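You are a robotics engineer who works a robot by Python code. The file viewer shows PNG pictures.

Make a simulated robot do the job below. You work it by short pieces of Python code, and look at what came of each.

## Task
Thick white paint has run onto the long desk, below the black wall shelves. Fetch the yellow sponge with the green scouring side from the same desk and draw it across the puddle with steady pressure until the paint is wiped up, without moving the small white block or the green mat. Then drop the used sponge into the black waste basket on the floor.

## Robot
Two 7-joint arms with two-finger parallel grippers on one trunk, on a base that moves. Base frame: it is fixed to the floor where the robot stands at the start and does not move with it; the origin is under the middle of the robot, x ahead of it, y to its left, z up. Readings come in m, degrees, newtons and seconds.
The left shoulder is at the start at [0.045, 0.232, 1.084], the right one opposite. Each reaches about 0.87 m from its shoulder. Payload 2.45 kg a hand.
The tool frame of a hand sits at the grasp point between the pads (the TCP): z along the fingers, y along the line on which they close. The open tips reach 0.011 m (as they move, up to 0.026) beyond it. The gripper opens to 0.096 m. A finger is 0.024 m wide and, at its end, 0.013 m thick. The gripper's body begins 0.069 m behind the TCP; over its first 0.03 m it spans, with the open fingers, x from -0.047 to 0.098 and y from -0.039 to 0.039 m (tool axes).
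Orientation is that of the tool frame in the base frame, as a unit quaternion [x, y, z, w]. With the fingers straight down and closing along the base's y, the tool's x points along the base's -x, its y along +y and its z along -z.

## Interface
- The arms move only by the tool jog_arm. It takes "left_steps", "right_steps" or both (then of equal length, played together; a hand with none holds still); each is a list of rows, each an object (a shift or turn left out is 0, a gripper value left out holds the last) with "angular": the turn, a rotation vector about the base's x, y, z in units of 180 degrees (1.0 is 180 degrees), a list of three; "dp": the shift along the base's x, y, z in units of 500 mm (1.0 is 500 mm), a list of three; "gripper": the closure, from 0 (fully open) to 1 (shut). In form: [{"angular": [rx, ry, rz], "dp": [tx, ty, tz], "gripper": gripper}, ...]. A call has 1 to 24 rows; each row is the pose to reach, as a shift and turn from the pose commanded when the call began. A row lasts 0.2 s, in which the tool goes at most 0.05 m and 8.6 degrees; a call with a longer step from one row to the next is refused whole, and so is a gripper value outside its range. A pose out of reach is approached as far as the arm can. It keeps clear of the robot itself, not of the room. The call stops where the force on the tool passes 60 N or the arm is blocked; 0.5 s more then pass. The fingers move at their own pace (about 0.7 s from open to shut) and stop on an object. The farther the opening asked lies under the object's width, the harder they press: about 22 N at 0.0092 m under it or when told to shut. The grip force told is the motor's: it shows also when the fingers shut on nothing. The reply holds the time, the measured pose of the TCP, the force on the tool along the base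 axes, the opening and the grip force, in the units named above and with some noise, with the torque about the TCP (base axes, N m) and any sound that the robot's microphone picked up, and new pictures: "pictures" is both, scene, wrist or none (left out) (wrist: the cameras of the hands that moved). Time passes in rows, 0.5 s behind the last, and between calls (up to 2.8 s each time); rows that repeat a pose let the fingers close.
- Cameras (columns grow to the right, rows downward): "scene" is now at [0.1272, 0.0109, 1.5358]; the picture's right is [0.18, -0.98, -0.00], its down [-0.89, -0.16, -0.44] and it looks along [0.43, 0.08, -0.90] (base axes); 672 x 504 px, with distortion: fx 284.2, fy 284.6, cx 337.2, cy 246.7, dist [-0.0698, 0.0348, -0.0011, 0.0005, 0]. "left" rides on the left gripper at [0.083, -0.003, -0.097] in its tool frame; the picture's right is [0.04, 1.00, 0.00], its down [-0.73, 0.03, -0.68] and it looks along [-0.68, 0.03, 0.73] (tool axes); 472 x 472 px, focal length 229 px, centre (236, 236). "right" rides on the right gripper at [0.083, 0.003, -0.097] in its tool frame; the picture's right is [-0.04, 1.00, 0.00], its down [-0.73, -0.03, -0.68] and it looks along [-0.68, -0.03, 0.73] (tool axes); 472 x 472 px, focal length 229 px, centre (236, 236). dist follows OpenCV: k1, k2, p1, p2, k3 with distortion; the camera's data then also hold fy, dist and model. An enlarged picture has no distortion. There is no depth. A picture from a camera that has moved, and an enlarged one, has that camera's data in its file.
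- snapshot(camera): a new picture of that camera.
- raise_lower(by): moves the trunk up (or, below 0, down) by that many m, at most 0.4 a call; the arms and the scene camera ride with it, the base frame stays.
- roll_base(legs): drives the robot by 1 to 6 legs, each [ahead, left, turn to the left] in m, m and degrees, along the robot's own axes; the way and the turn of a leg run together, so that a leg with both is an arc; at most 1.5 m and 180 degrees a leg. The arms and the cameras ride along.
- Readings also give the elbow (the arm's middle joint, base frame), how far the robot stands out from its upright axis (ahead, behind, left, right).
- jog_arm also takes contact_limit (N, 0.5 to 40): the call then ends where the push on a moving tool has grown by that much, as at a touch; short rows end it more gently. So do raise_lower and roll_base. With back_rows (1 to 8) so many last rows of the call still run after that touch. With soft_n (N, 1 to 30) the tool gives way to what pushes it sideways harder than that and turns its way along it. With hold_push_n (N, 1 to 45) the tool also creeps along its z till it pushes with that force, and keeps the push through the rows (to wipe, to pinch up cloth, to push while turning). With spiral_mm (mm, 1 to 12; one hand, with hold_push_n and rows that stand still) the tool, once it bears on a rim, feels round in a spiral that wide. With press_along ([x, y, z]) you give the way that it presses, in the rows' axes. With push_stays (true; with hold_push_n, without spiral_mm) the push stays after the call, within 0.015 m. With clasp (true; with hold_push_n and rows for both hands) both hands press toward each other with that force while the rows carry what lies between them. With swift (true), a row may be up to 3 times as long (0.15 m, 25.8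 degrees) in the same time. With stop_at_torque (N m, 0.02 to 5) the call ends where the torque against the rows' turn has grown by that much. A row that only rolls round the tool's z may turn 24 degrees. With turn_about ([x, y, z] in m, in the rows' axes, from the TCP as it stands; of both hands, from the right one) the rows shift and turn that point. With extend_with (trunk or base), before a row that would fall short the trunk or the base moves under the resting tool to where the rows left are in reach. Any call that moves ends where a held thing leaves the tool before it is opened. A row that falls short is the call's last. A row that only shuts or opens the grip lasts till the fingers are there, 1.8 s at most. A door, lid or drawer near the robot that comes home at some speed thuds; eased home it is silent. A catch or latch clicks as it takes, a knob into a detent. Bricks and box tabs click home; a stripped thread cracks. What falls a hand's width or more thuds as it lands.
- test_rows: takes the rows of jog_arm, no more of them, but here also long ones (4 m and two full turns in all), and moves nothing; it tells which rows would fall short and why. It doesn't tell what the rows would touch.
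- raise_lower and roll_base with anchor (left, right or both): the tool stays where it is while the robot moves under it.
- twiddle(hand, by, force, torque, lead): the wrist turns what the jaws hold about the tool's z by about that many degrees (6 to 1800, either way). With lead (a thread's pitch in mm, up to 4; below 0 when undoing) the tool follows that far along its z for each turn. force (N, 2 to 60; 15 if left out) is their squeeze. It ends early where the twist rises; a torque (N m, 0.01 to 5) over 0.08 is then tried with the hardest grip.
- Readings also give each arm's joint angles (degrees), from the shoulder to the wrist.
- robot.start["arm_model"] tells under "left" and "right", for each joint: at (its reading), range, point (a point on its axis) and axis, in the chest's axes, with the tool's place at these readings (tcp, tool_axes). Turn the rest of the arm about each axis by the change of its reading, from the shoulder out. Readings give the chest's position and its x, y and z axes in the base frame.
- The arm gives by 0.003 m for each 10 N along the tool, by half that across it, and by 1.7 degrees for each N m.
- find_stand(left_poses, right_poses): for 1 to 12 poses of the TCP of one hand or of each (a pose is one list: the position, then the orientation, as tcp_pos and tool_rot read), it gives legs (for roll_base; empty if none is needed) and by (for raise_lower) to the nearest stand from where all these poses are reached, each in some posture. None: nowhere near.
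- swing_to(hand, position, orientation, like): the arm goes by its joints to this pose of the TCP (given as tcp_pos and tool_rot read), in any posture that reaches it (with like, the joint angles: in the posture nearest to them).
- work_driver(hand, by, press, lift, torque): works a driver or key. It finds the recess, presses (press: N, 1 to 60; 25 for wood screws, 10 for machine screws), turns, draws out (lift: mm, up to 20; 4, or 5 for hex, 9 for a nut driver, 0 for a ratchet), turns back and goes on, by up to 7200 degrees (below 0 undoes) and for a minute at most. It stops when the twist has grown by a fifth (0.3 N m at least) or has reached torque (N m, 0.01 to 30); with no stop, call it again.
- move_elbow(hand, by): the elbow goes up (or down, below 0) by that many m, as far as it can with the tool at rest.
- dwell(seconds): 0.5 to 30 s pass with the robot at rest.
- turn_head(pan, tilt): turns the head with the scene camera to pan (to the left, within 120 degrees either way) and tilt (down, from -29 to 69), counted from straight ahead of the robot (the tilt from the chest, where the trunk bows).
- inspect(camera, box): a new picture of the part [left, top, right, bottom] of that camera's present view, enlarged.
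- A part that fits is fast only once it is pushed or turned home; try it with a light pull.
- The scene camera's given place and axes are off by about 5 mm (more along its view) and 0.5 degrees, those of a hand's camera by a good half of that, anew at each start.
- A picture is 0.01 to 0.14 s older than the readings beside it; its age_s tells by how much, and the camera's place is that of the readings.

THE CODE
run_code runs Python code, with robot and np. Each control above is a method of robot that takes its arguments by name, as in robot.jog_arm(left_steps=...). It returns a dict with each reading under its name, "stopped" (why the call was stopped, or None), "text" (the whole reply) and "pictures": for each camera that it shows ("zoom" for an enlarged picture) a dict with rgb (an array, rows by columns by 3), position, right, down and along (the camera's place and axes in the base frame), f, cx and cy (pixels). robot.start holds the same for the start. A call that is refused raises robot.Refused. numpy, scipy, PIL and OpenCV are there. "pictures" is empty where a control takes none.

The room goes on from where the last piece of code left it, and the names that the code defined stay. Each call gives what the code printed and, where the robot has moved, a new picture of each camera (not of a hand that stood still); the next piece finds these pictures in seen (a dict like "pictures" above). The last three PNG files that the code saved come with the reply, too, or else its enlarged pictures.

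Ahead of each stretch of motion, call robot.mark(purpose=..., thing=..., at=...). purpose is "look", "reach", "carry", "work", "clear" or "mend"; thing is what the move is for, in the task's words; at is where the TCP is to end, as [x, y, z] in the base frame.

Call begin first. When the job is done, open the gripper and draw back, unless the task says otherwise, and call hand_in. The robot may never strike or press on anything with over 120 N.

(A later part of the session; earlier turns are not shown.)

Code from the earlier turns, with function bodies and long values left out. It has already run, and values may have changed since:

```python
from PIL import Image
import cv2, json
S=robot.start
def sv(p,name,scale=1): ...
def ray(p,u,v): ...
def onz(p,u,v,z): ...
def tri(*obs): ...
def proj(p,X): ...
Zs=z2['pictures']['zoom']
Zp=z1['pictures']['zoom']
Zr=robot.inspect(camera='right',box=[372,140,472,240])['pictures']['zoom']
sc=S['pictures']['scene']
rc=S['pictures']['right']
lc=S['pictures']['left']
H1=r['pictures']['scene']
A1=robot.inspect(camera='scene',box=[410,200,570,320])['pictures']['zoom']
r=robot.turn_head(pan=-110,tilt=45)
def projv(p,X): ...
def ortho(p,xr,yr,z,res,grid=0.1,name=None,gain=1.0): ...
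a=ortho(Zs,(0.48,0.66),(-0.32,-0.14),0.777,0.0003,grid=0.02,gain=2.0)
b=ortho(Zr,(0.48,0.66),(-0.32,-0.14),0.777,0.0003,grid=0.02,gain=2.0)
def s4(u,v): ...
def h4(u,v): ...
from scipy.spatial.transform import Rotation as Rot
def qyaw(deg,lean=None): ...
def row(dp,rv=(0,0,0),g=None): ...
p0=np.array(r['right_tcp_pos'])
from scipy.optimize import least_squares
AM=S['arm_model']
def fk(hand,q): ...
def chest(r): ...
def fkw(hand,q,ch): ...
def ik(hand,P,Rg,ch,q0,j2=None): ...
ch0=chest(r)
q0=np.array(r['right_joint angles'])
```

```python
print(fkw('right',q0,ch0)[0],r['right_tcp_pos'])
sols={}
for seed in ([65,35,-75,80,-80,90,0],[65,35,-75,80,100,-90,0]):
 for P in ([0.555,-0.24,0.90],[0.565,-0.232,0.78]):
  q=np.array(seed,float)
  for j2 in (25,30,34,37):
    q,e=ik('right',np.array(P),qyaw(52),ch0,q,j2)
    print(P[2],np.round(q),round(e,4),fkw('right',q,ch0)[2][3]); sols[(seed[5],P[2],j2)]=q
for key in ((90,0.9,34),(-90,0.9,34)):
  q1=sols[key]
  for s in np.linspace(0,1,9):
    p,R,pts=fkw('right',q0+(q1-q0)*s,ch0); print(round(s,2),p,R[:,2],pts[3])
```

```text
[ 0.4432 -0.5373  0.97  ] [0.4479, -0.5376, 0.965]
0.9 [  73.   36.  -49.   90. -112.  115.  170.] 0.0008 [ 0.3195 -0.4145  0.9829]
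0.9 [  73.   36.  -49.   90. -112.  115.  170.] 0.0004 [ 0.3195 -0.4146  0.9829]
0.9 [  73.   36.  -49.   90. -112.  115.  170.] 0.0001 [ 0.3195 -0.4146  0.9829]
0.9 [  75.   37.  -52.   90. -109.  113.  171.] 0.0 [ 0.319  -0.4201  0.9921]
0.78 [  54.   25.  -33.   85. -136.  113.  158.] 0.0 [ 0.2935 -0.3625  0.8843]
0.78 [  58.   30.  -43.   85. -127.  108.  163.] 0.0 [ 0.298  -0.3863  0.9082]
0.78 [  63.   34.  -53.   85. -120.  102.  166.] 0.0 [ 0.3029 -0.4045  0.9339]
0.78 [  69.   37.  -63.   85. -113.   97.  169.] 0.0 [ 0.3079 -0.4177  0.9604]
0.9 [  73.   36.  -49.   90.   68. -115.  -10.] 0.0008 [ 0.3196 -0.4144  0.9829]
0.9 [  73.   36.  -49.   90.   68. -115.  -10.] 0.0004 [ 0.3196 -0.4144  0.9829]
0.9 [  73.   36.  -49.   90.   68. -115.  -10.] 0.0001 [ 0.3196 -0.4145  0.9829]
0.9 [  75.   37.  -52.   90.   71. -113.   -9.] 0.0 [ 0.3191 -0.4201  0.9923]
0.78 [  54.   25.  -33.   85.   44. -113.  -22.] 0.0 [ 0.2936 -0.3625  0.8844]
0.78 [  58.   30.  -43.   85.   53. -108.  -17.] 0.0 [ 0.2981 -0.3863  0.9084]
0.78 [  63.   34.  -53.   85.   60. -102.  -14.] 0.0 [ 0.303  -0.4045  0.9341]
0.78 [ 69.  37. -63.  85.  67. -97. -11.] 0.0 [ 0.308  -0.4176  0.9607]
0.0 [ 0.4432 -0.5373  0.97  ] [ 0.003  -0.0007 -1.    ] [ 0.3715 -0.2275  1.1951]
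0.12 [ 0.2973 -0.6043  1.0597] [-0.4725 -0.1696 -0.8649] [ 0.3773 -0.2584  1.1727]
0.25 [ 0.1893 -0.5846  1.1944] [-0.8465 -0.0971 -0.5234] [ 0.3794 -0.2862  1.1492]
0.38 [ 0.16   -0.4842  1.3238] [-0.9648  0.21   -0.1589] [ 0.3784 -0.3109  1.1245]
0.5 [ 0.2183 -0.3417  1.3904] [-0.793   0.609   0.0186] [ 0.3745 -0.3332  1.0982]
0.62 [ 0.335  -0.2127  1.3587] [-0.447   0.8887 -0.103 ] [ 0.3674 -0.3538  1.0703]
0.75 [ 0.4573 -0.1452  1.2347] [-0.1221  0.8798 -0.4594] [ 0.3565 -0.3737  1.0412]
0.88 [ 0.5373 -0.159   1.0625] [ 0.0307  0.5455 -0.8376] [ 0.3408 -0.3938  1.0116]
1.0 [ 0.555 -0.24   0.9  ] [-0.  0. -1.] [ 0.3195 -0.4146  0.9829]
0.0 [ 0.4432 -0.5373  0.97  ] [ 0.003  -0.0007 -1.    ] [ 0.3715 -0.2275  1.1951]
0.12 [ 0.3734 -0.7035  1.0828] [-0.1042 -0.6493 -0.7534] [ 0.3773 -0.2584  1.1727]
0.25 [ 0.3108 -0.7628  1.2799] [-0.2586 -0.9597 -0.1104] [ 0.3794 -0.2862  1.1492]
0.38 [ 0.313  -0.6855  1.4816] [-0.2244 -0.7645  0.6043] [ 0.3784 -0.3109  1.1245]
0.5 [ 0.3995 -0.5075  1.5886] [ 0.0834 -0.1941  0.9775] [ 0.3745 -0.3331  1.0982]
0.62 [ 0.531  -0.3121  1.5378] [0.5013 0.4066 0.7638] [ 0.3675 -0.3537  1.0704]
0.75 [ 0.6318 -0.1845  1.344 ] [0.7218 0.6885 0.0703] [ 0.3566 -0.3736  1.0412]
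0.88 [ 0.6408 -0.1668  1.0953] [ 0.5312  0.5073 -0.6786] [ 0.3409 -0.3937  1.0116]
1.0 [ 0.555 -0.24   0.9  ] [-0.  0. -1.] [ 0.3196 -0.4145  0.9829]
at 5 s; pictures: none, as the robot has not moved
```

```python
def chest_at(x,y,h,ch=ch0):
    Rz=Rot.from_euler('z',h,degrees=True).as_matrix()
    return np.array([x,y,0])+Rz@ch[0], Rz@ch[1]
def ik3(P,Rg,ch,q0,j3):
    rg=np.array(AM['right']['range'])
    def f(q):
        p,R,pts=fkw('right',q,ch)
        return list((p-P)*10)+list((Rot.from_matrix(R)*Rg.inv()).as_rotvec())+[(q[2]-j3)*0.001]
    s=least_squares(f,np.clip(q0,rg[:,0]+.1,rg[:,1]-.1),bounds=(rg[:,0],rg[:,1]))
    return s.x,np.linalg.norm(s.fun[:6])
lamp=np.array([0.772,0.88,1.10])
def segd(a,b,p):
    t=np.clip((p-a)@(b-a)/((b-a)@(b-a)),0,1); return np.linalg.norm(a+t*(b-a)-p)
def los(cam,T,pts,p):
    L=[cam+(T-cam)*s for s in np.linspace(0,1,80)]
    return min(min(segd(a,b,x) for x in L) for a,b in ((pts[1],pts[3]),(pts[3],pts[5])))
def show(st,poses,T=None):
    ch=chest_at(*st); print('stand',st,'u',round(st[0]*.994+st[1]*.111,3))
    cam=np.array([st[0],st[1],0])+Rot.from_euler('z',st[2],degrees=True).apply([0.11,-0.05,1.54])
    for P,yaw in poses:
        q,e=ik3(np.array(P),qyaw(yaw),ch,q0,100); p,R,pts=fkw('right',q,ch)
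        print('  ',P,np.round(q),round(e,3),'elb',np.round(pts[3],2),'lamp',round(segd(pts[3],pts[5],lamp),3),'los',None if T is None else round(los(cam,np.array(T),pts,p),3))
G=[([0.555,-0.245,0.88],52),([0.565,-0.232,0.78],52),([0.50,-0.26,0.96],35)]
for st in ((0,0.0,30),(0,0.1,30),(0,0.15,25)): show(st,G)
W=[([0.742,0.715,0.85],3),([0.742,0.715,0.78],3),([0.705,0.715,0.78],3),([0.70,0.53,0.78],3),([0.735,0.53,0.78],3)]
for st in ((0.03,0.78,35),(0.03,0.85,35),(0.04,0.85,30),(0.04,0.7,40),(0.04,0.92,25)): show(st,W,[0.725,0.66,0.75])
```

```text
stand (0, 0.0, 30) u 0.0
   [0.555, -0.245, 0.88] [108. -14. 100. 115.  83.  79.  58.] 0.0 elb [0.42 0.04 1.14] lamp 0.916 los None
   [0.565, -0.232, 0.78] [ 90. -16. 100. 111. 100.  81.  61.] 0.0 elb [0.41 0.04 1.04] lamp 0.912 los None
   [0.5, -0.26, 0.96] [126. -16. 100. 124.  67.  74.  72.] 0.0 elb [0.38 0.03 1.24] lamp 0.951 los None
stand (0, 0.1, 30) u 0.011
   [0.555, -0.245, 0.88] [110.   2. 100. 109.  80.  76.  49.] 0.0 elb [0.47 0.05 1.16] lamp 0.885 los None
   [0.565, -0.232, 0.78] [ 89.  -0. 100. 106. 100.  83.  51.] 0.0 elb [0.46 0.07 1.03] lamp 0.873 los None
   [0.5, -0.26, 0.96] [133.   2. 100. 117.  60.  66.  66.] 0.0 elb [0.42 0.02 1.28] lamp 0.943 los None
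stand (0, 0.15, 25) u 0.017
   [0.555, -0.245, 0.88] [109.   4. 100. 102.  80.  77.  50.] 0.0 elb [0.46 0.05 1.15] lamp 0.884 los None
   [0.565, -0.232, 0.78] [ 90.   2. 100.  99.  98.  81.  51.] 0.0 elb [0.46 0.07 1.04] lamp 0.873 los None
   [0.5, -0.26, 0.96] [130.   4. 100. 110.  61.  69.  65.] 0.0 elb [0.42 0.03 1.27] lamp 0.931 los None
stand (0.03, 0.78, 35) u 0.116
   [0.742, 0.715, 0.85] [100. -12. 100.  78.  85.  82. 147.] 0.0 elb [0.46 0.85 1.1 ] lamp 0.167 los 0.088
   [0.742, 0.715, 0.78] [ 92. -11. 100.  76.  92.  78. 147.] 0.0 elb [0.46 0.84 1.05] lamp 0.193 los 0.093
   [0.705, 0.715, 0.78] [ 92. -17. 100.  86.  94.  78. 142.] 0.0 elb [0.43 0.87 1.05] lamp 0.206 los 0.089
   [0.7, 0.53, 0.78] [ 91.   2. 100.  88.  96.  80. 120.] 0.0 elb [0.5  0.77 1.04] lamp 0.284 los 0.025
   [0.735, 0.53, 0.78] [ 91.   6. 100.  78.  94.  80. 126.] 0.0 elb [0.51 0.75 1.05] lamp 0.282 los 0.026
stand (0.03, 0.85, 35) u 0.124
   [0.742, 0.715, 0.85] [101.  -6. 100.  81.  85.  81. 138.] 0.0 elb [0.48 0.89 1.1 ] lamp 0.158 los 0.088
   [0.742, 0.715, 0.78] [ 92.  -5. 100.  78.  93.  79. 139.] 0.0 elb [0.48 0.88 1.05] lamp 0.184 los 0.1
   [0.705, 0.715, 0.78] [ 92. -11. 100.  89.  95.  79. 133.] 0.0 elb [0.46 0.91 1.05] lamp 0.199 los 0.092
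   [0.7, 0.53, 0.78] [ 90.  12. 100.  84.  96.  81. 115.] 0.0 elb [0.53 0.79 1.04] lamp 0.264 los 0.032
   [0.735, 0.53, 0.78] [ 90.  16. 100.  74.  94.  80. 122.] 0.0 elb [0.53 0.77 1.04] lamp 0.264 los 0.021
stand (0.04, 0.85, 30) u 0.134
   [0.742, 0.715, 0.85] [100. -12. 100.  79.  85.  82. 141.] 0.0 elb [0.47 0.88 1.1 ] lamp 0.161 los 0.09
   [0.742, 0.715, 0.78] [ 92. -11. 100.  76.  92.  78. 141.] 0.0 elb [0.47 0.87 1.05] lamp 0.186 los 0.094
   [0.705, 0.715, 0.78] [ 92. -16. 100.  87.  94.  78. 135.] 0.0 elb [0.45 0.9  1.05] lamp 0.201 los 0.087
   [0.7, 0.53, 0.78] [ 91.   6. 100.  84.  95.  80. 117.] 0.0 elb [0.52 0.78 1.04] lamp 0.27 los 0.025
   [0.735, 0.53, 0.78] [ 91.   9. 100.  73.  93.  80. 123.] 0.0 elb [0.53 0.76 1.04] lamp 0.271 los 0.02
stand (0.04, 0.7, 40) u 0.117
   [0.742, 0.715, 0.85] [100. -15. 100.  80.  85.  82. 153.] 0.0 elb [0.44 0.82 1.1 ] lamp 0.171 los 0.089
   [0.742, 0.715, 0.78] [ 92. -15. 100.  78.  92.  78. 153.] 0.0 elb [0.45 0.81 1.05] lamp 0.197 los 0.095
   [0.705, 0.715, 0.78] [ 92. -21. 100.  88.  94.  78. 149.] 0.0 elb [0.42 0.83 1.05] lamp 0.21 los 0.092
   [0.7, 0.53, 0.78] [ 91.  -4. 100.  96.  97.  80. 123.] 0.0 elb [0.49 0.76 1.04] lamp 0.296 los 0.025
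   [0.735, 0.53, 0.78] [ 91.   1. 100.  87.  95.  80. 128.] 0.0 elb [0.51 0.74 1.05] lamp 0.29 los 0.03
stand (0.04, 0.92, 25) u 0.142
   [0.742, 0.715, 0.85] [100.  -9. 100.  74.  84.  82. 137.] 0.0 elb [0.48 0.89 1.1 ] lamp 0.157 los 0.087
   [0.742, 0.715, 0.78] [ 92.  -8. 100.  72.  91.  78. 138.] 0.0 elb [0.48 0.89 1.05] lamp 0.182 los 0.088
   [0.705, 0.715, 0.78] [ 92. -13. 100.  83.  93.  78. 131.] 0.0 elb [0.47 0.92 1.05] lamp 0.197 los 0.082
   [0.7, 0.53, 0.78] [ 91.  11. 100.  73.  93.  80. 117.] 0.0 elb [0.52 0.78 1.04] lamp 0.272 los 0.015
   [0.735, 0.53, 0.78] [ 91.  15. 100.  62.  91.  80. 125.] 0.0 elb [0.52 0.76 1.04] lamp 0.276 los 0.004
at 5 s; pictures: none, as the robot has not moved
```

```python
def leg(cur,tgt):
    th=np.radians(tgt[2]-cur[2]); d=np.array([tgt[0]-cur[0],tgt[1]-cur[1],0])
    v=Rot.from_euler('z',-(np.radians(cur[2])+th/2)).apply(d)/np.sinc(th/2/np.pi)
    return [float(v[0]),float(v[1]),float(np.degrees(th))]
print('chair',onz(H1,150,315,0),onz(H1,200,293,0),onz(H1,202,262,0))
robot.mark(purpose='reach',thing='yellow sponge',at=[0.565,-0.232,0.783])
robot.turn_head(pan=-28,tilt=60)
L=leg(r['robot x, y, heading'],(-0.005,0.165,15)); print(L)
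r=robot.roll_base(legs=[L]); print(r['text'])
```

```text
chair [-0.9488  1.2175 -0.    ] [-0.6517  1.3424  0.    ] [-0.6823  1.6338  0.    ]
[0.016869546959013427, 0.1646770040047676, 14.900000000000002]
t: 9.0
left_tcp_pos: [0.3348, 0.4647, 0.9646]
left_tool_rot: [-0.131, 0.991, -0.001, -0.001]
left_ft_force: [0.1, 0.0, -0.2]
left_ft_torque: [-0.06, -0.02, 0.01]
left_grip_width: 0.096
left_gripper_force: 0.0
left_joint angles: [82.6, 46.9, -55.5, 123.0, 94.6, -115.2, 74.2]
left_elbow: [0.1571, 0.6927, 1.0382]
right_tcp_pos: [0.5661, -0.2351, 0.9664]
right_tool_rot: [-0.132, 0.991, -0.001, 0.0]
right_ft_force: [0.5, -0.6, 0.0]
right_ft_torque: [-0.01, 0.06, -0.04]
right_grip_width: 0.0958
right_gripper_force: 0.1
right_joint angles: [116.3, -6.0, 97.4, 90.4, 70.9, 84.8, 97.6]
right_elbow: [0.4111, 0.0425, 1.1943]
trunk travel left (down, up): [-0.253, 0.314]
robot x, y, heading: [-0.0058, 0.1654, 15.2]
stands out: [0.495, 0.312, 0.544, 0.605]
chest position: [0.0231, 0.1746, 1.0839]
chest axes: [[0.9579, 0.2578, -0.1263], [-0.2601, 0.9656, -0.0012], [0.1216, 0.034, 0.992]]
head pan, tilt: [-27.9, 59.9]
at 9 s; pictures: scene, right, left
```

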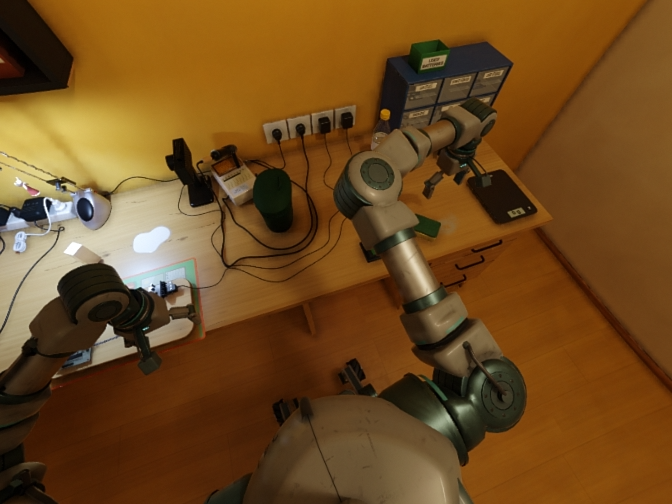

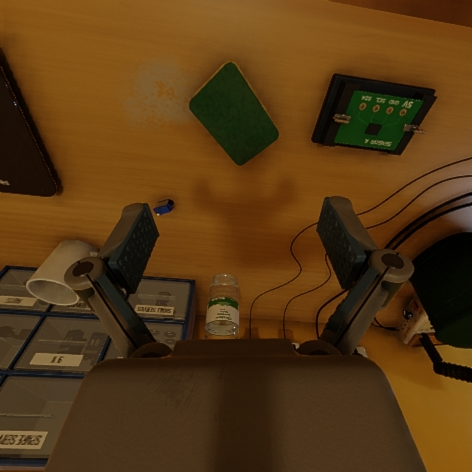

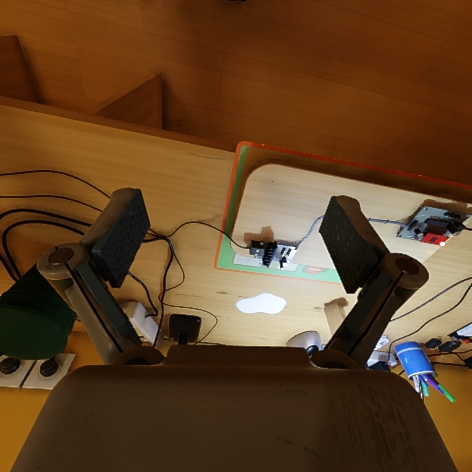

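```python
sc2=seen['scene'];rc2=seen['right'];lc2=seen['left']
Zr2=robot.inspect(camera='right',box=[115,40,295,220])['pictures']['zoom']
Zl2=robot.inspect(camera='left',box=[165,205,365,350])['pictures']['zoom']
Zp2=robot.inspect(camera='scene',box=[50,130,250,290])['pictures']['zoom']
a=ortho(Zr2,(0.48,0.66),(-0.32,-0.14),0.78,0.0003,grid=0.02,gain=2.0)
b=ortho(Zr,(0.48,0.66),(-0.32,-0.14),0.78,0.0003,grid=0.02,gain=2.0)
Image.fromarray(np.hstack([a,b])).save('o1.png')
# desk height by matching flat texture between views
def zscan(pa,pb,xr,yr,zs,res=0.0005,chan=2):
    for z in zs:
        A=ortho(pa,xr,yr,z,res,grid=0)[...,chan].astype(np.float32); 
        m=0.015
        B=ortho(pb,(xr[0]-m,xr[1]+m),(yr[0]-m,yr[1]+m),z,res,grid=0)[...,chan].astype(np.float32)
        M=cv2.matchTemplate(B,A,cv2.TM_CCOEFF_NORMED); _,mx,_,loc=cv2.minMaxLoc(M)
        print(z,round(mx,3),'shift x,y',round(-(loc[1]*res-m),4),round(-(loc[0]*res-m),4))
zscan(rc,rc2,(0.53,0.60),(-0.37,-0.305),(0.74,0.745,0.75,0.755,0.76))
print(); zscan(Zp2,Zl2,(0.66,0.79),(0.58,0.74),(0.74,0.745,0.75,0.755,0.76))
print(); zscan(Zp,Zp2,(0.66,0.79),(0.60,0.74),(0.75,))
a=ortho(Zl2,(0.55,0.9),(0.4,0.9),0.75,0.0007,grid=0.05)
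b=ortho(Zp2,(0.55,0.9),(0.4,0.9),0.75,0.0007,grid=0.05)
Image.fromarray(np.hstack([a,b])).save('o2.png')
sv(Zl2,'o3.png',2)
```

```text
0.74 0.733 shift x,y -0.002 -0.0105
0.745 0.738 shift x,y -0.0 -0.006
0.75 0.772 shift x,y 0.002 -0.0015
0.755 0.809 shift x,y 0.004 0.0035
0.76 0.847 shift x,y 0.006 0.008

0.74 0.879 shift x,y 0.015 -0.0045
0.745 0.937 shift x,y 0.015 -0.005
0.75 0.961 shift x,y 0.014 -0.005
0.755 0.971 shift x,y 0.0095 -0.005
0.76 0.979 shift x,y 0.0055 -0.005

0.75 0.989 shift x,y 0.003 0.0015
at 9 s; pictures: o1.png, o2.png, o3.png
```

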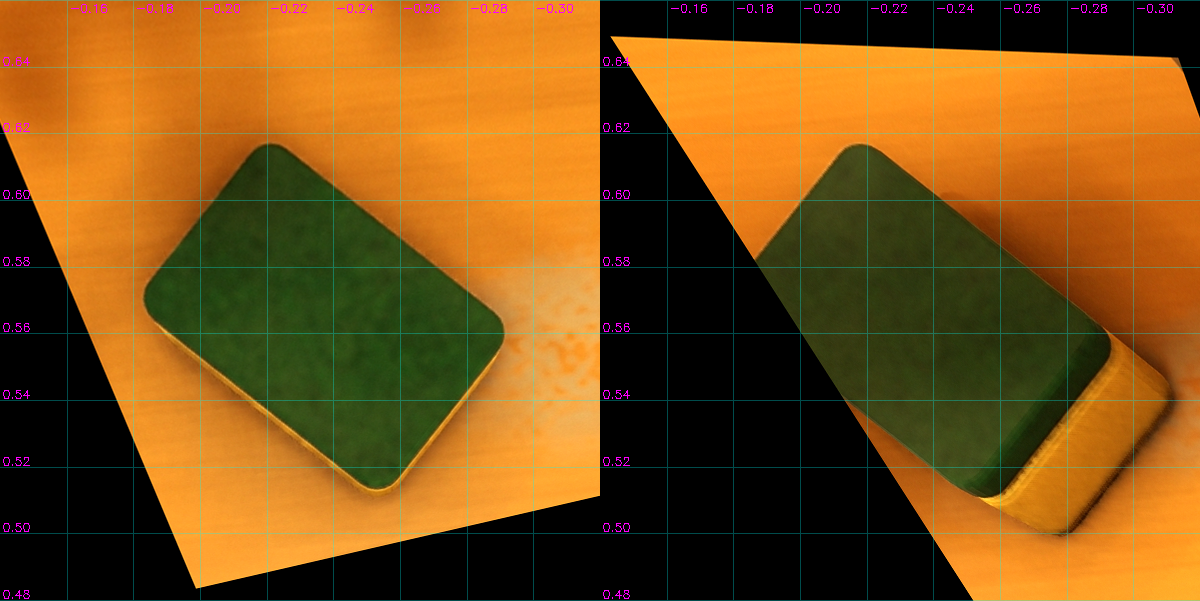

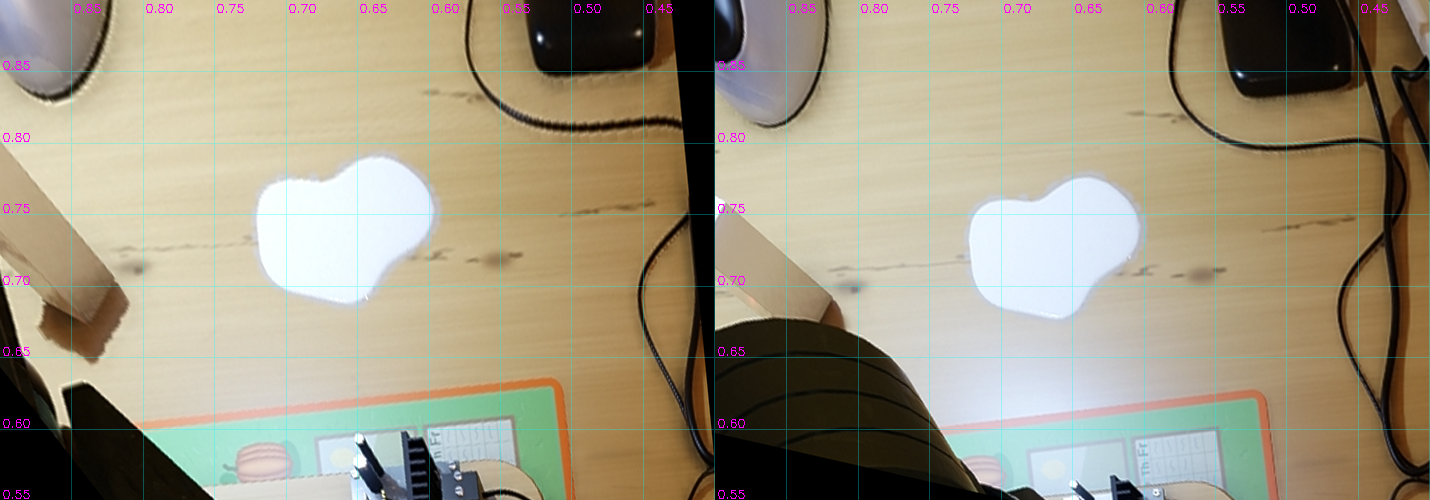

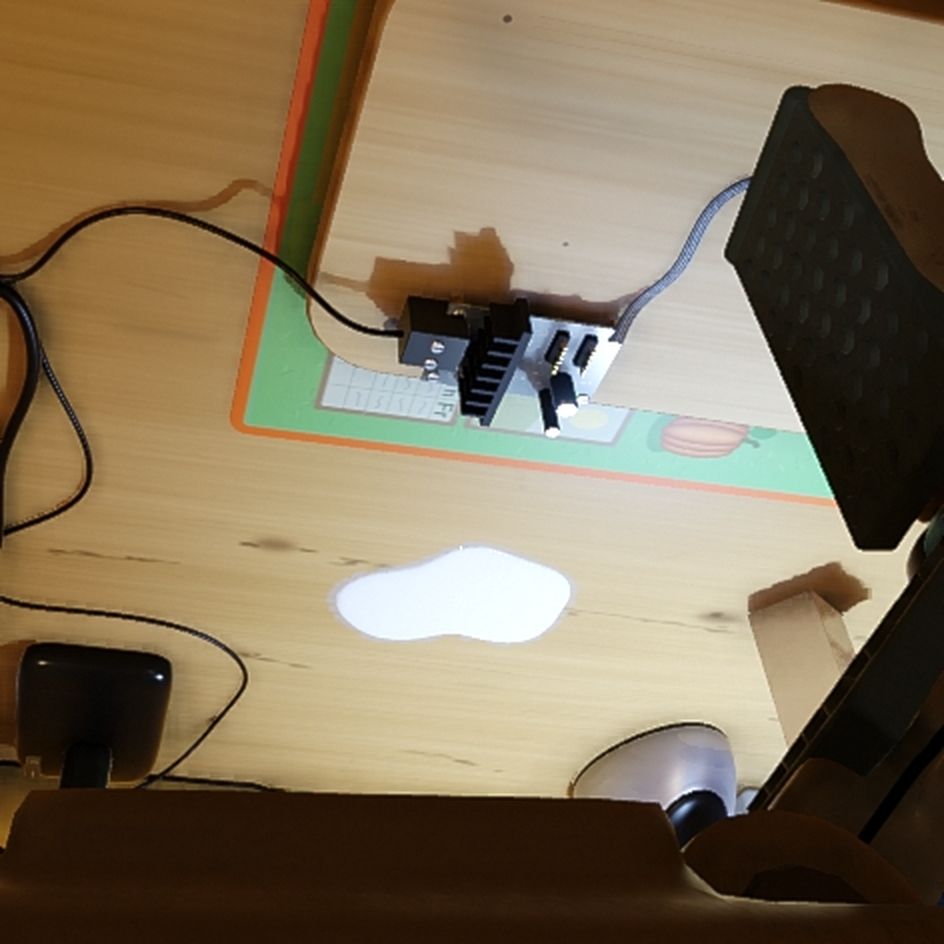

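```python
def rotv(r,Rg,hand='right'):
    return np.degrees((Rg*Rot.from_quat(r[hand+'_tool_rot']).inv()).as_rotvec())
def sm(t): t=np.clip(t,0,1); return t*t*(3-2*t)
p0=np.array(r['right_tcp_pos']); P=np.array([0.565,-0.236,0.7815]); rv=rotv(r,qyaw(52.3))
N=11
rows=[row((P-p0)*sm((i+1)/N),rv*sm((i+1)/7),0) for i in range(N)]
rows+=[row(P-p0,rv,0.46),row(P-p0,rv,0.46)]
t=robot.test_rows(right_steps=rows)['text']; print(t)
if 'fall short' not in t or 'no row' in t.lower():
    robot.mark(purpose='reach',thing='yellow sponge',at=list(P))
    r=robot.jog_arm(right_steps=rows); print(r['text'])
```

```text
every row is in reach
t: 12.4
left_tcp_pos: [0.3351, 0.4642, 0.9657]
left_tool_rot: [-0.131, 0.991, -0.001, -0.001]
left_ft_force: [0.6, 0.1, 0.1]
left_mean force: [0.23, -0.07, 0.28]
left_ft_torque: [0.01, 0.03, -0.02]
left_grip_width: 0.096
left_gripper_force: 0.0
left_joint angles: [82.7, 46.8, -55.5, 123.0, 94.7, -115.3, 74.2]
left_elbow: [0.1587, 0.6925, 1.0359]
right_tcp_pos: [0.5651, -0.238, 0.7825]
right_tool_rot: [-0.44, 0.898, 0.002, -0.003]
right_ft_force: [-0.5, -0.2, 2.6]
right_mean force: [-0.42, 0.23, 2.45]
right_ft_torque: [-0.05, -0.01, -0.02]
right_grip_width: 0.0544
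right_gripper_force: 5.4
right_joint angles: [103.7, -2.0, 113.1, 90.1, 82.8, 67.5, 57.4]
right_elbow: [0.4366, 0.0279, 1.111]
right joints allow a turn about the tool's z of: [110.0, -250.0]
trunk travel left (down, up): [-0.253, 0.314]
robot x, y, heading: [-0.0057, 0.1652, 15.2]
stands out: [0.494, 0.312, 0.543, 0.609]
chest position: [0.0234, 0.1733, 1.0837]
chest axes: [[0.9578, 0.2578, -0.1273], [-0.2599, 0.9656, 0.0], [0.123, 0.0331, 0.9919]]
head pan, tilt: [-27.9, 59.9]
at 12 s; pictures: scene, right
```

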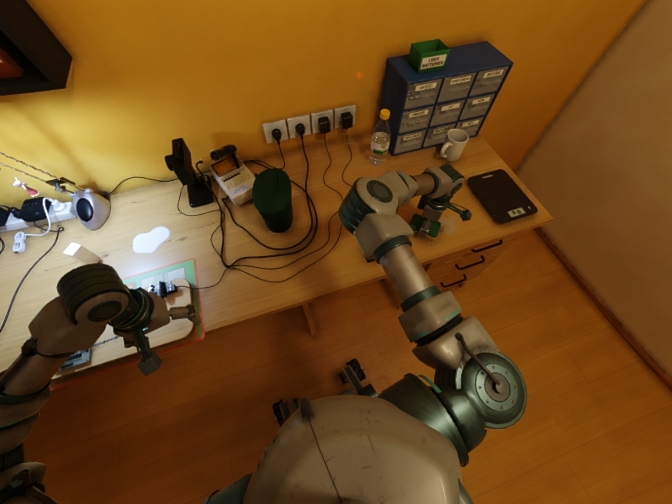

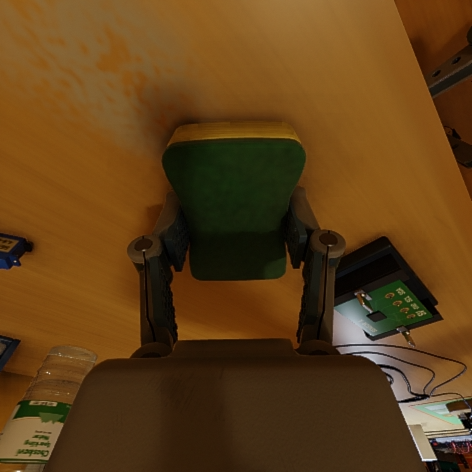

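```python
g1=robot.inspect(camera='right',box=[115,100,355,340])['pictures']['zoom']
g2=robot.inspect(camera='scene',box=[395,200,459,248])['pictures']['zoom']
def svg(p,name,scale=1,gamma=0.6):
    im=(255*(np.asarray(p['rgb'])/255.)**gamma).astype(np.uint8); sv({'rgb':im},name,scale)
svg(g1,'o1.png',2);svg(g2,'o2.png',1.5)
rc3=seen['right']
zscan(rc2,rc3,(0.53,0.585),(-0.355,-0.305),(0.74,0.745,0.75,0.755,0.76))
```

```text
0.74 0.656 shift x,y 0.0045 0.0015
0.745 0.644 shift x,y 0.0035 0.001
0.75 0.636 shift x,y 0.003 0.001
0.755 0.622 shift x,y 0.002 0.0005
0.76 0.596 shift x,y 0.0015 0.0005
at 12 s; pictures: o1.png, o2.png
```

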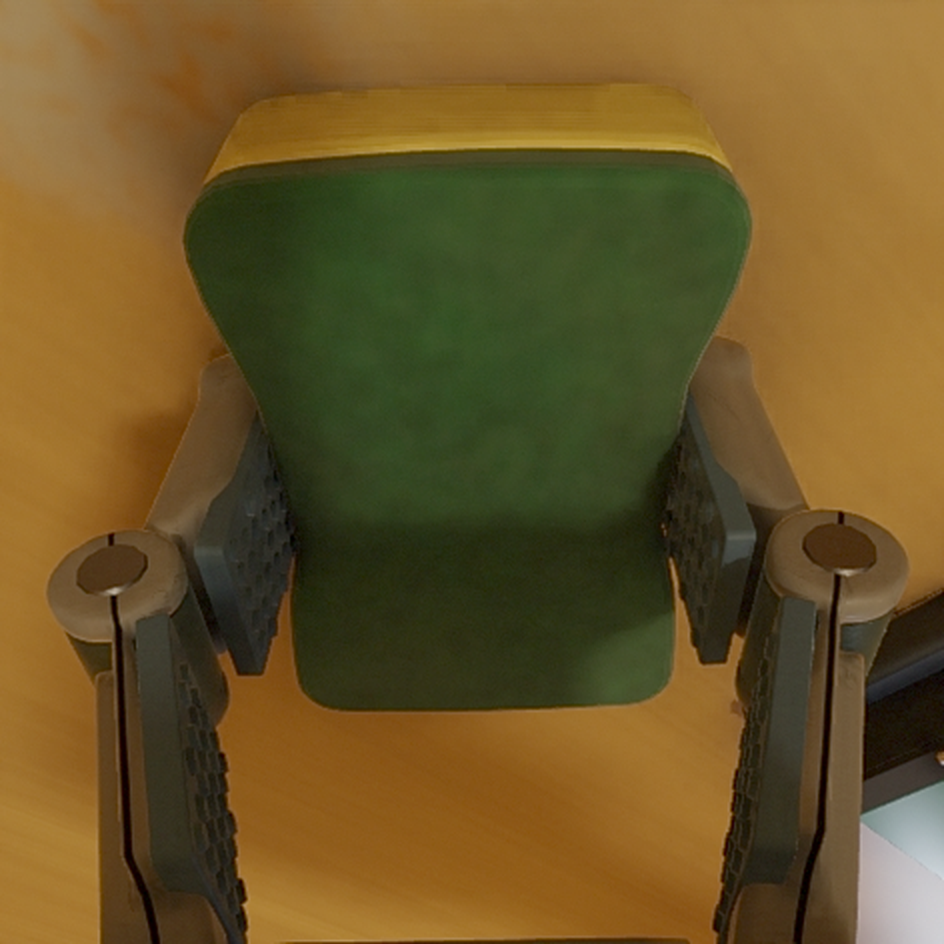

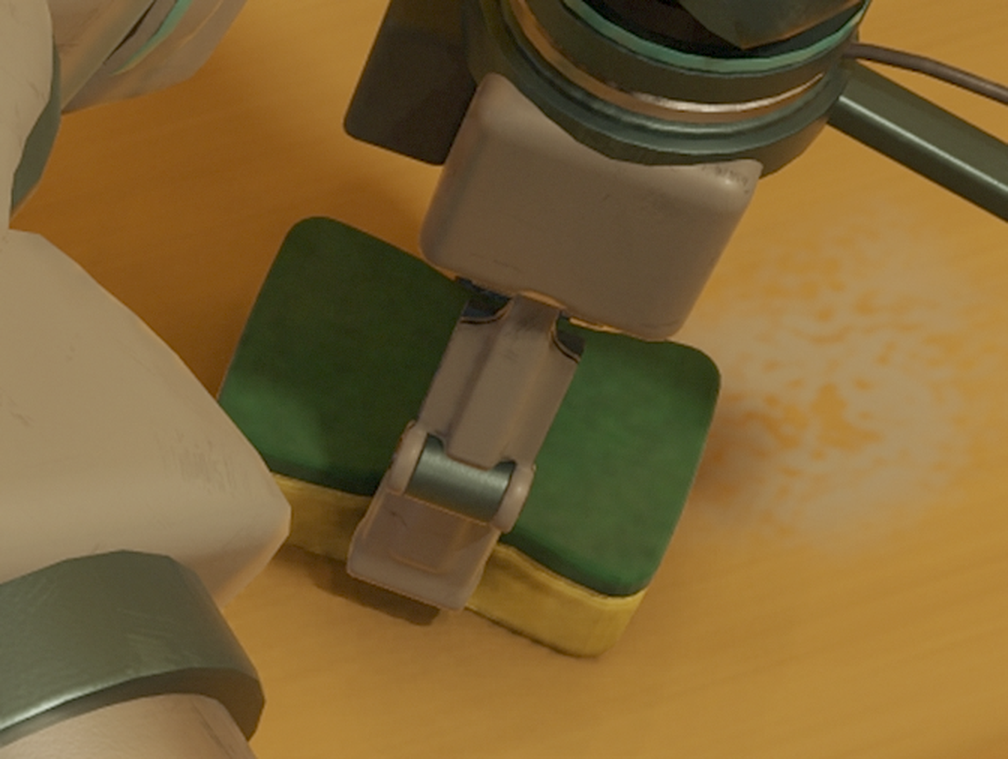

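```python
print('leg',onz(sc2,314,334,0),'wheel',onz(sc2,355,360,0.06),onz(sc2,277,403,0.06))
gz=robot.inspect(camera='scene',box=[230,150,330,240])['pictures']['zoom']
gl=robot.inspect(camera='left',box=[0,250,130,380])['pictures']['zoom']
svg(gz,'o1.png',1,0.45); svg(gl,'o2.png',1.4,0.45)
svg({'rgb':np.asarray(lc['rgb'])[240:360,190:310]},'o3.png',5,0.45)
print(tri((sc2,272,188),s4(1205,625),(lc,244,330),(lc2,30,335)))
```

```text
leg [0.4876 0.2083 0.    ] wheel [0.3034 0.0332 0.06  ] [0.1975 0.4342 0.06  ]
(array([0.7195, 0.2271, 0.8894]), [0.007615506580161221, 0.0030288273865801316, 0.009979928530963432, 0.00600702030638536])
at 12 s; pictures: o1.png, o2.png, o3.png
```

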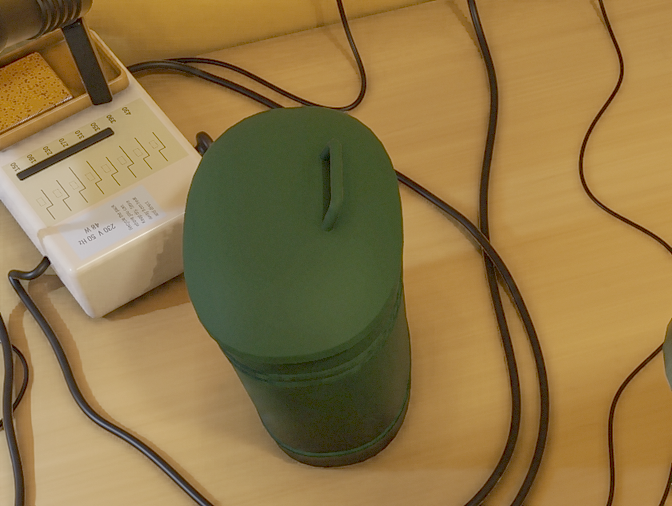

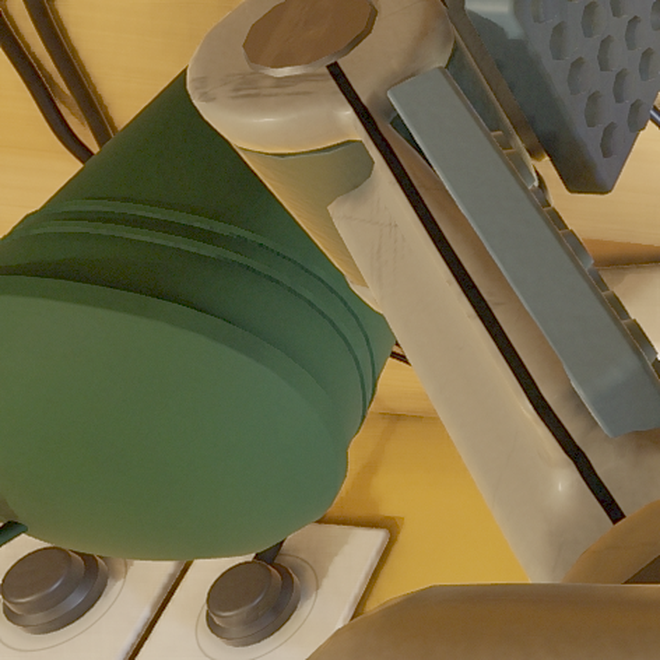

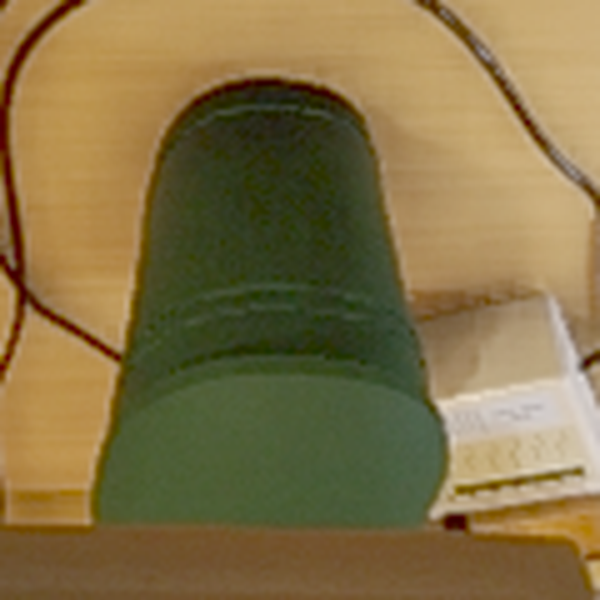

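```python
p0=np.array(r['right_tcp_pos']); P=np.array([0.522,-0.222,0.98]); rv=rotv(r,qyaw(5))
N=9
rows=[]
for i in range(N):
    t=(i+1)/N; d=(P-p0)*np.array([sm((t-0.2)/0.8),sm((t-0.2)/0.8),sm(t)])
    rows.append(row(d,rv*np.clip((i-0.5)/7.5,0,1),0.46 if i<1 else 0.56))
t=robot.test_rows(right_steps=rows)['text']; print(t)
if 'every row' in t:
    robot.mark(purpose='carry',thing='yellow sponge',at=list(P))
    r=robot.jog_arm(right_steps=rows)
def brief(r):
    print('\n'.join(l for l in r['text'].split('\n') if not l.startswith(('left_','chest axes'))))
brief(r)
```

```text
every row is in reach
t: 15.3
right_tcp_pos: [0.5218, -0.2207, 0.9818]
right_tool_rot: [-0.044, 0.999, -0.002, 0.002]
right_ft_force: [0.8, -0.2, 0.5]
right_ft_torque: [-0.01, -0.01, -0.03]
right_grip_width: 0.0448
right_gripper_force: 6.6
right_joint angles: [118.7, -11.6, 95.1, 101.8, 69.7, 84.9, 101.6]
right_elbow: [0.3985, 0.0743, 1.2067]
right joints allow a turn about the tool's z of: [70.0, -320.0]
trunk travel left (down, up): [-0.253, 0.314]
robot x, y, heading: [-0.0057, 0.1651, 15.2]
stands out: [0.464, 0.312, 0.543, 0.553]
chest position: [0.0234, 0.1734, 1.0836]
head pan, tilt: [-27.9, 59.9]
at 15 s; pictures: scene, right
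```

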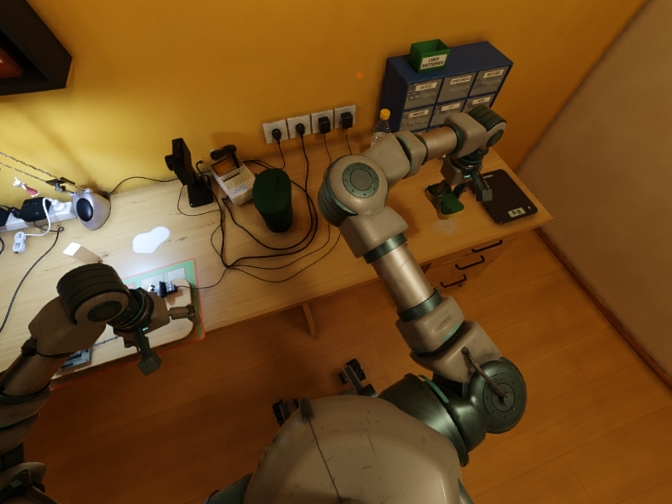

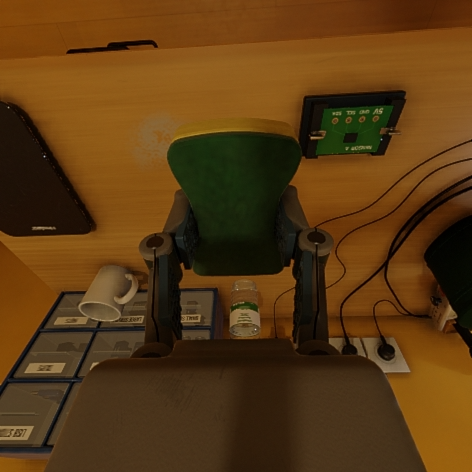

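```python
robot.mark(purpose='carry',thing='yellow sponge',at=[0.66,0.66,0.98])
L=leg(r['robot x, y, heading'],(0.03,0.84,35)); print(L)
r=robot.roll_base(legs=[L]); brief(r)
u,v=proj(r['pictures']['scene'],[0.72,0.66,0.8]); print(u,v)
g2=robot.inspect(camera='scene',box=[int(u-80),int(v-60),int(u+80),int(v+60)])['pictures']['zoom']
```

```text
[0.320211970633747, 0.5990005992629454, 19.8]
t: 19.6
right_tcp_pos: [0.6627, 0.6612, 0.9817]
right_tool_rot: [-0.213, 0.977, -0.003, 0.002]
right_ft_force: [-0.4, -0.3, 0.4]
right_ft_torque: [0.0, 0.0, 0.0]
right_grip_width: 0.0448
right_gripper_force: 6.3
right_joint angles: [118.7, -11.7, 95.1, 101.8, 69.7, 84.9, 101.6]
right_elbow: [0.4466, 0.8997, 1.2076]
trunk travel left (down, up): [-0.252, 0.315]
robot x, y, heading: [0.0351, 0.8478, 34.5]
stands out: [0.464, 0.312, 0.543, 0.552]
chest position: [0.0626, 0.8663, 1.0845]
head pan, tilt: [-27.9, 59.9]
429.3947769379527 217.91842151672824
at 20 s; pictures: scene, right, left, 037_zoom.png
```

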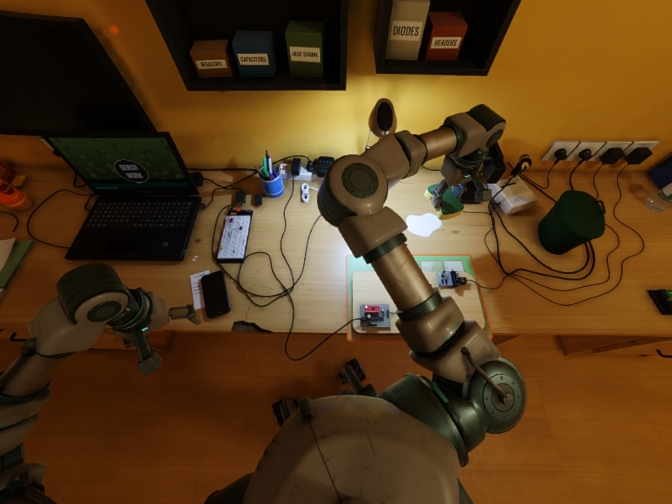

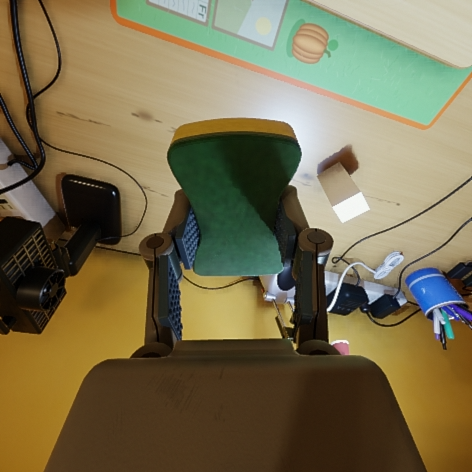

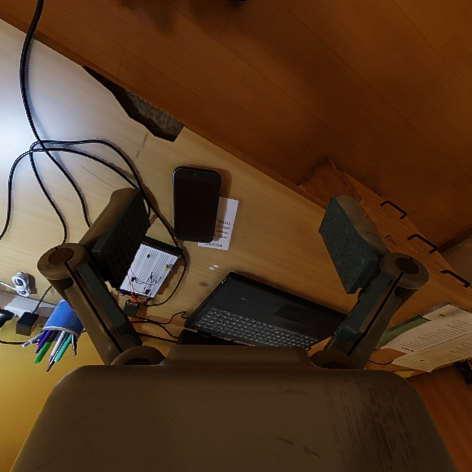

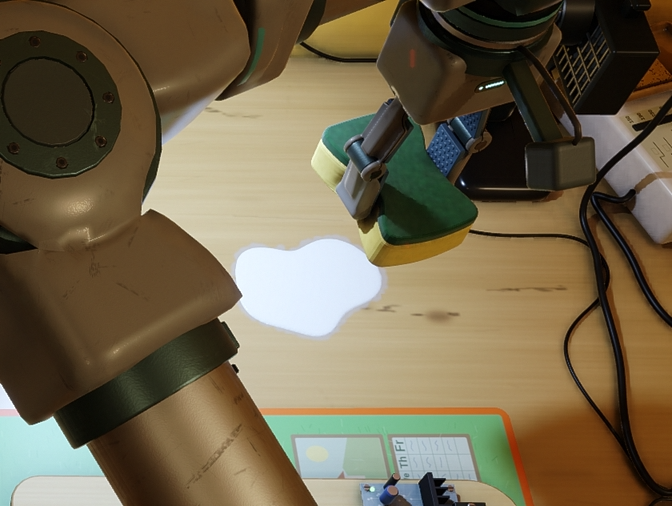

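```python
sc4=seen['scene'];rc4=seen['right']
Zr4=robot.inspect(camera='right',box=[30,0,430,400])['pictures']['zoom']
a=ortho(Zr4,(0.55,0.9),(0.4,0.9),0.751,0.0007,grid=0.05)
b=ortho(g2,(0.55,0.9),(0.4,0.9),0.751,0.0007,grid=0.05)
Image.fromarray(np.hstack([a,b])).save('o2.png')
print('lamp',tri(s4(192,180),h4(383,120),(sc4,384,115)))
print('shelf',tri(s4(587,37),h4(757,198),(sc4,488,75),(sc2,67,87)))
print('block top',tri((Zp,204,130),(A1,185,108),(rc4,351,207)))
g3=robot.inspect(camera='scene',box=[410,170,480,230])['pictures']['zoom']; svg(g3,'o1.png',1.3,0.8)
```

```text
lamp (array([0.7439, 0.8542, 1.133 ]), [0.0017240051620060197, 0.00039688365308388314, 0.0017227697066644428])
shelf (array([0.8584, 0.6222, 1.1807]), [0.0017169575880460115, 0.0005416331858723268, 0.0013490407685774605, 0.0006130000982014225])
block top (array([0.6944, 0.8497, 0.818 ]), [0.005898835790297866, 0.0013046391267873606, 0.0056593048817402195])
at 20 s; pictures: o2.png, o1.png
```

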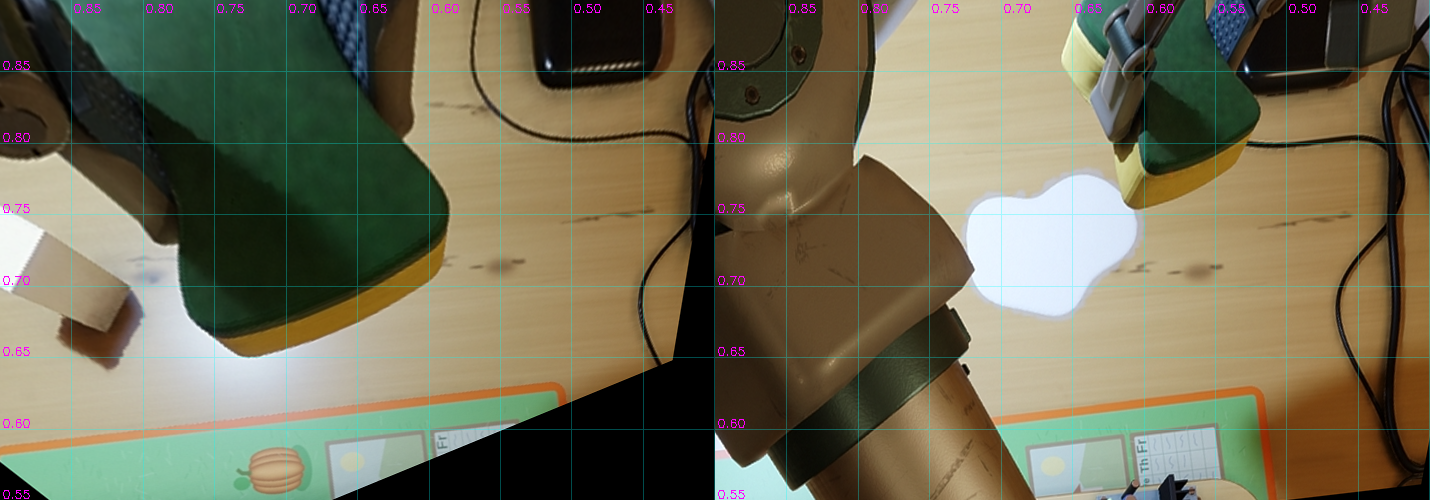

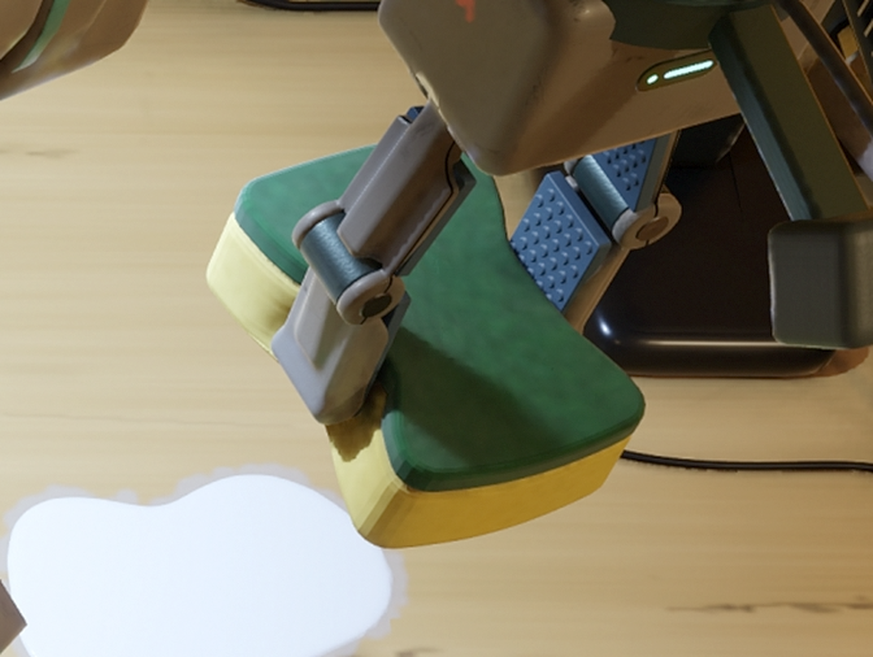

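```python
g4=robot.inspect(camera='scene',box=[330,80,520,222])['pictures']['zoom']; svg(g4,'o1.png',1.6,0.7)
print(tri(s4(210,276),h4(324,158),(sc4,382,137)))
print(tri(s4(205,112),h4(432,100),(sc4,385,98)))
```

```text
(array([0.7039, 0.8538, 1.1017]), [0.0027715991939783555, 0.001982597546931798, 0.0035446406411523664])
(array([0.7848, 0.8553, 1.1481]), [0.0009402838791957338, 0.0014802112181145145, 0.002333338517464497])
at 20 s; pictures: o1.png
```

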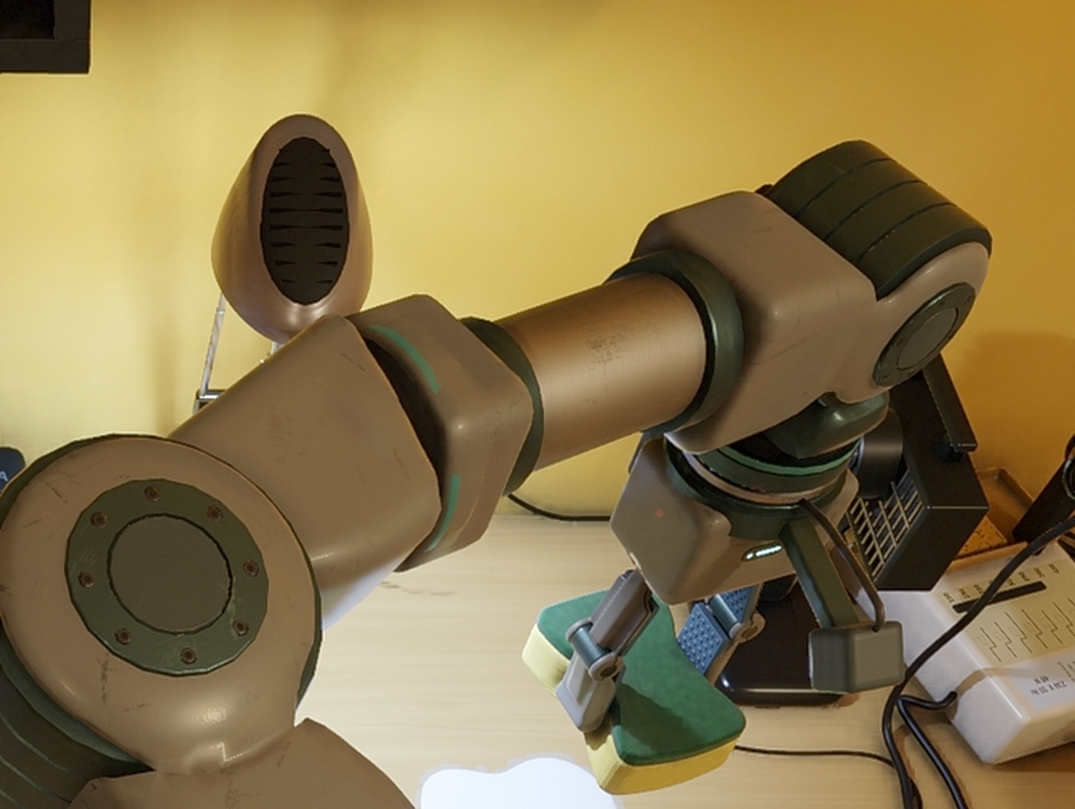

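```python
th,ph=np.meshgrid(np.linspace(0,np.pi,12),np.linspace(0,2*np.pi,24))
LP=np.stack([0.75+0.052*np.sin(th)*np.cos(ph),0.855+0.038*np.sin(th)*np.sin(ph),1.108+0.04*np.cos(th)],-1).reshape(-1,3)
def lampclear(P,yaw,r,j3):
    ch=chest(r); q,e=ik3(np.array(P),qyaw(yaw),ch,np.array(r['right_joint angles']),j3); p,R,pts=fkw('right',q,ch)
    return round(min(segd(pts[3],pts[5],x) for x in LP)-0.055,3)
p0=np.array(r['right_tcp_pos']); P=np.array([0.744,0.733,0.793]); rv=rotv(r,qyaw(5))
N=11; rows=[]
for i in range(N):
    t=(i+1)/N; s=sm((t-0.22)/0.73); d=(P-p0)*np.array([s,s,0.85*sm(t/0.7)+0.15*sm((t-0.4)/0.6)])
    rows.append(row(d,rv*sm(t/0.7)))
    print(p0+d,[lampclear(p0+d,5,r,j) for j in (90,100,115)])
print(robot.test_rows(right_steps=rows+[row(np.array(x)-p0,rv) for x in ([0.744,0.733,0.78],[0.748,0.62,0.78],[0.73,0.54,0.78],[0.71,0.56,0.78],[0.712,0.73,0.78])])['text'])
```

```text
[0.6627 0.6612 0.9743] [np.float64(0.104), np.float64(0.114), np.float64(0.126)]
[0.6627 0.6612 0.9549] [np.float64(0.097), np.float64(0.106), np.float64(0.119)]
[0.6639 0.6623 0.9276] [np.float64(0.089), np.float64(0.095), np.float64(0.108)]
[0.6709 0.6684 0.8968] [np.float64(0.08), np.float64(0.082), np.float64(0.091)]
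[0.6825 0.6787 0.866 ] [np.float64(0.073), np.float64(0.071), np.float64(0.075)]
[0.6968 0.6913 0.8371] [np.float64(0.069), np.float64(0.064), np.float64(0.062)]
[0.7119 0.7046 0.8153] [np.float64(0.065), np.float64(0.059), np.float64(0.053)]
[0.7259 0.717  0.8052] [np.float64(0.06), np.float64(0.053), np.float64(0.045)]
[0.737  0.7268 0.7992] [np.float64(0.054), np.float64(0.048), np.float64(0.039)]
[0.7433 0.7323 0.7948] [np.float64(0.053), np.float64(0.045), np.float64(0.037)]
[0.744 0.733 0.793] [np.float64(0.053), np.float64(0.046), np.float64(0.037)]
every row is in reach
at 20 s; pictures: scene
```

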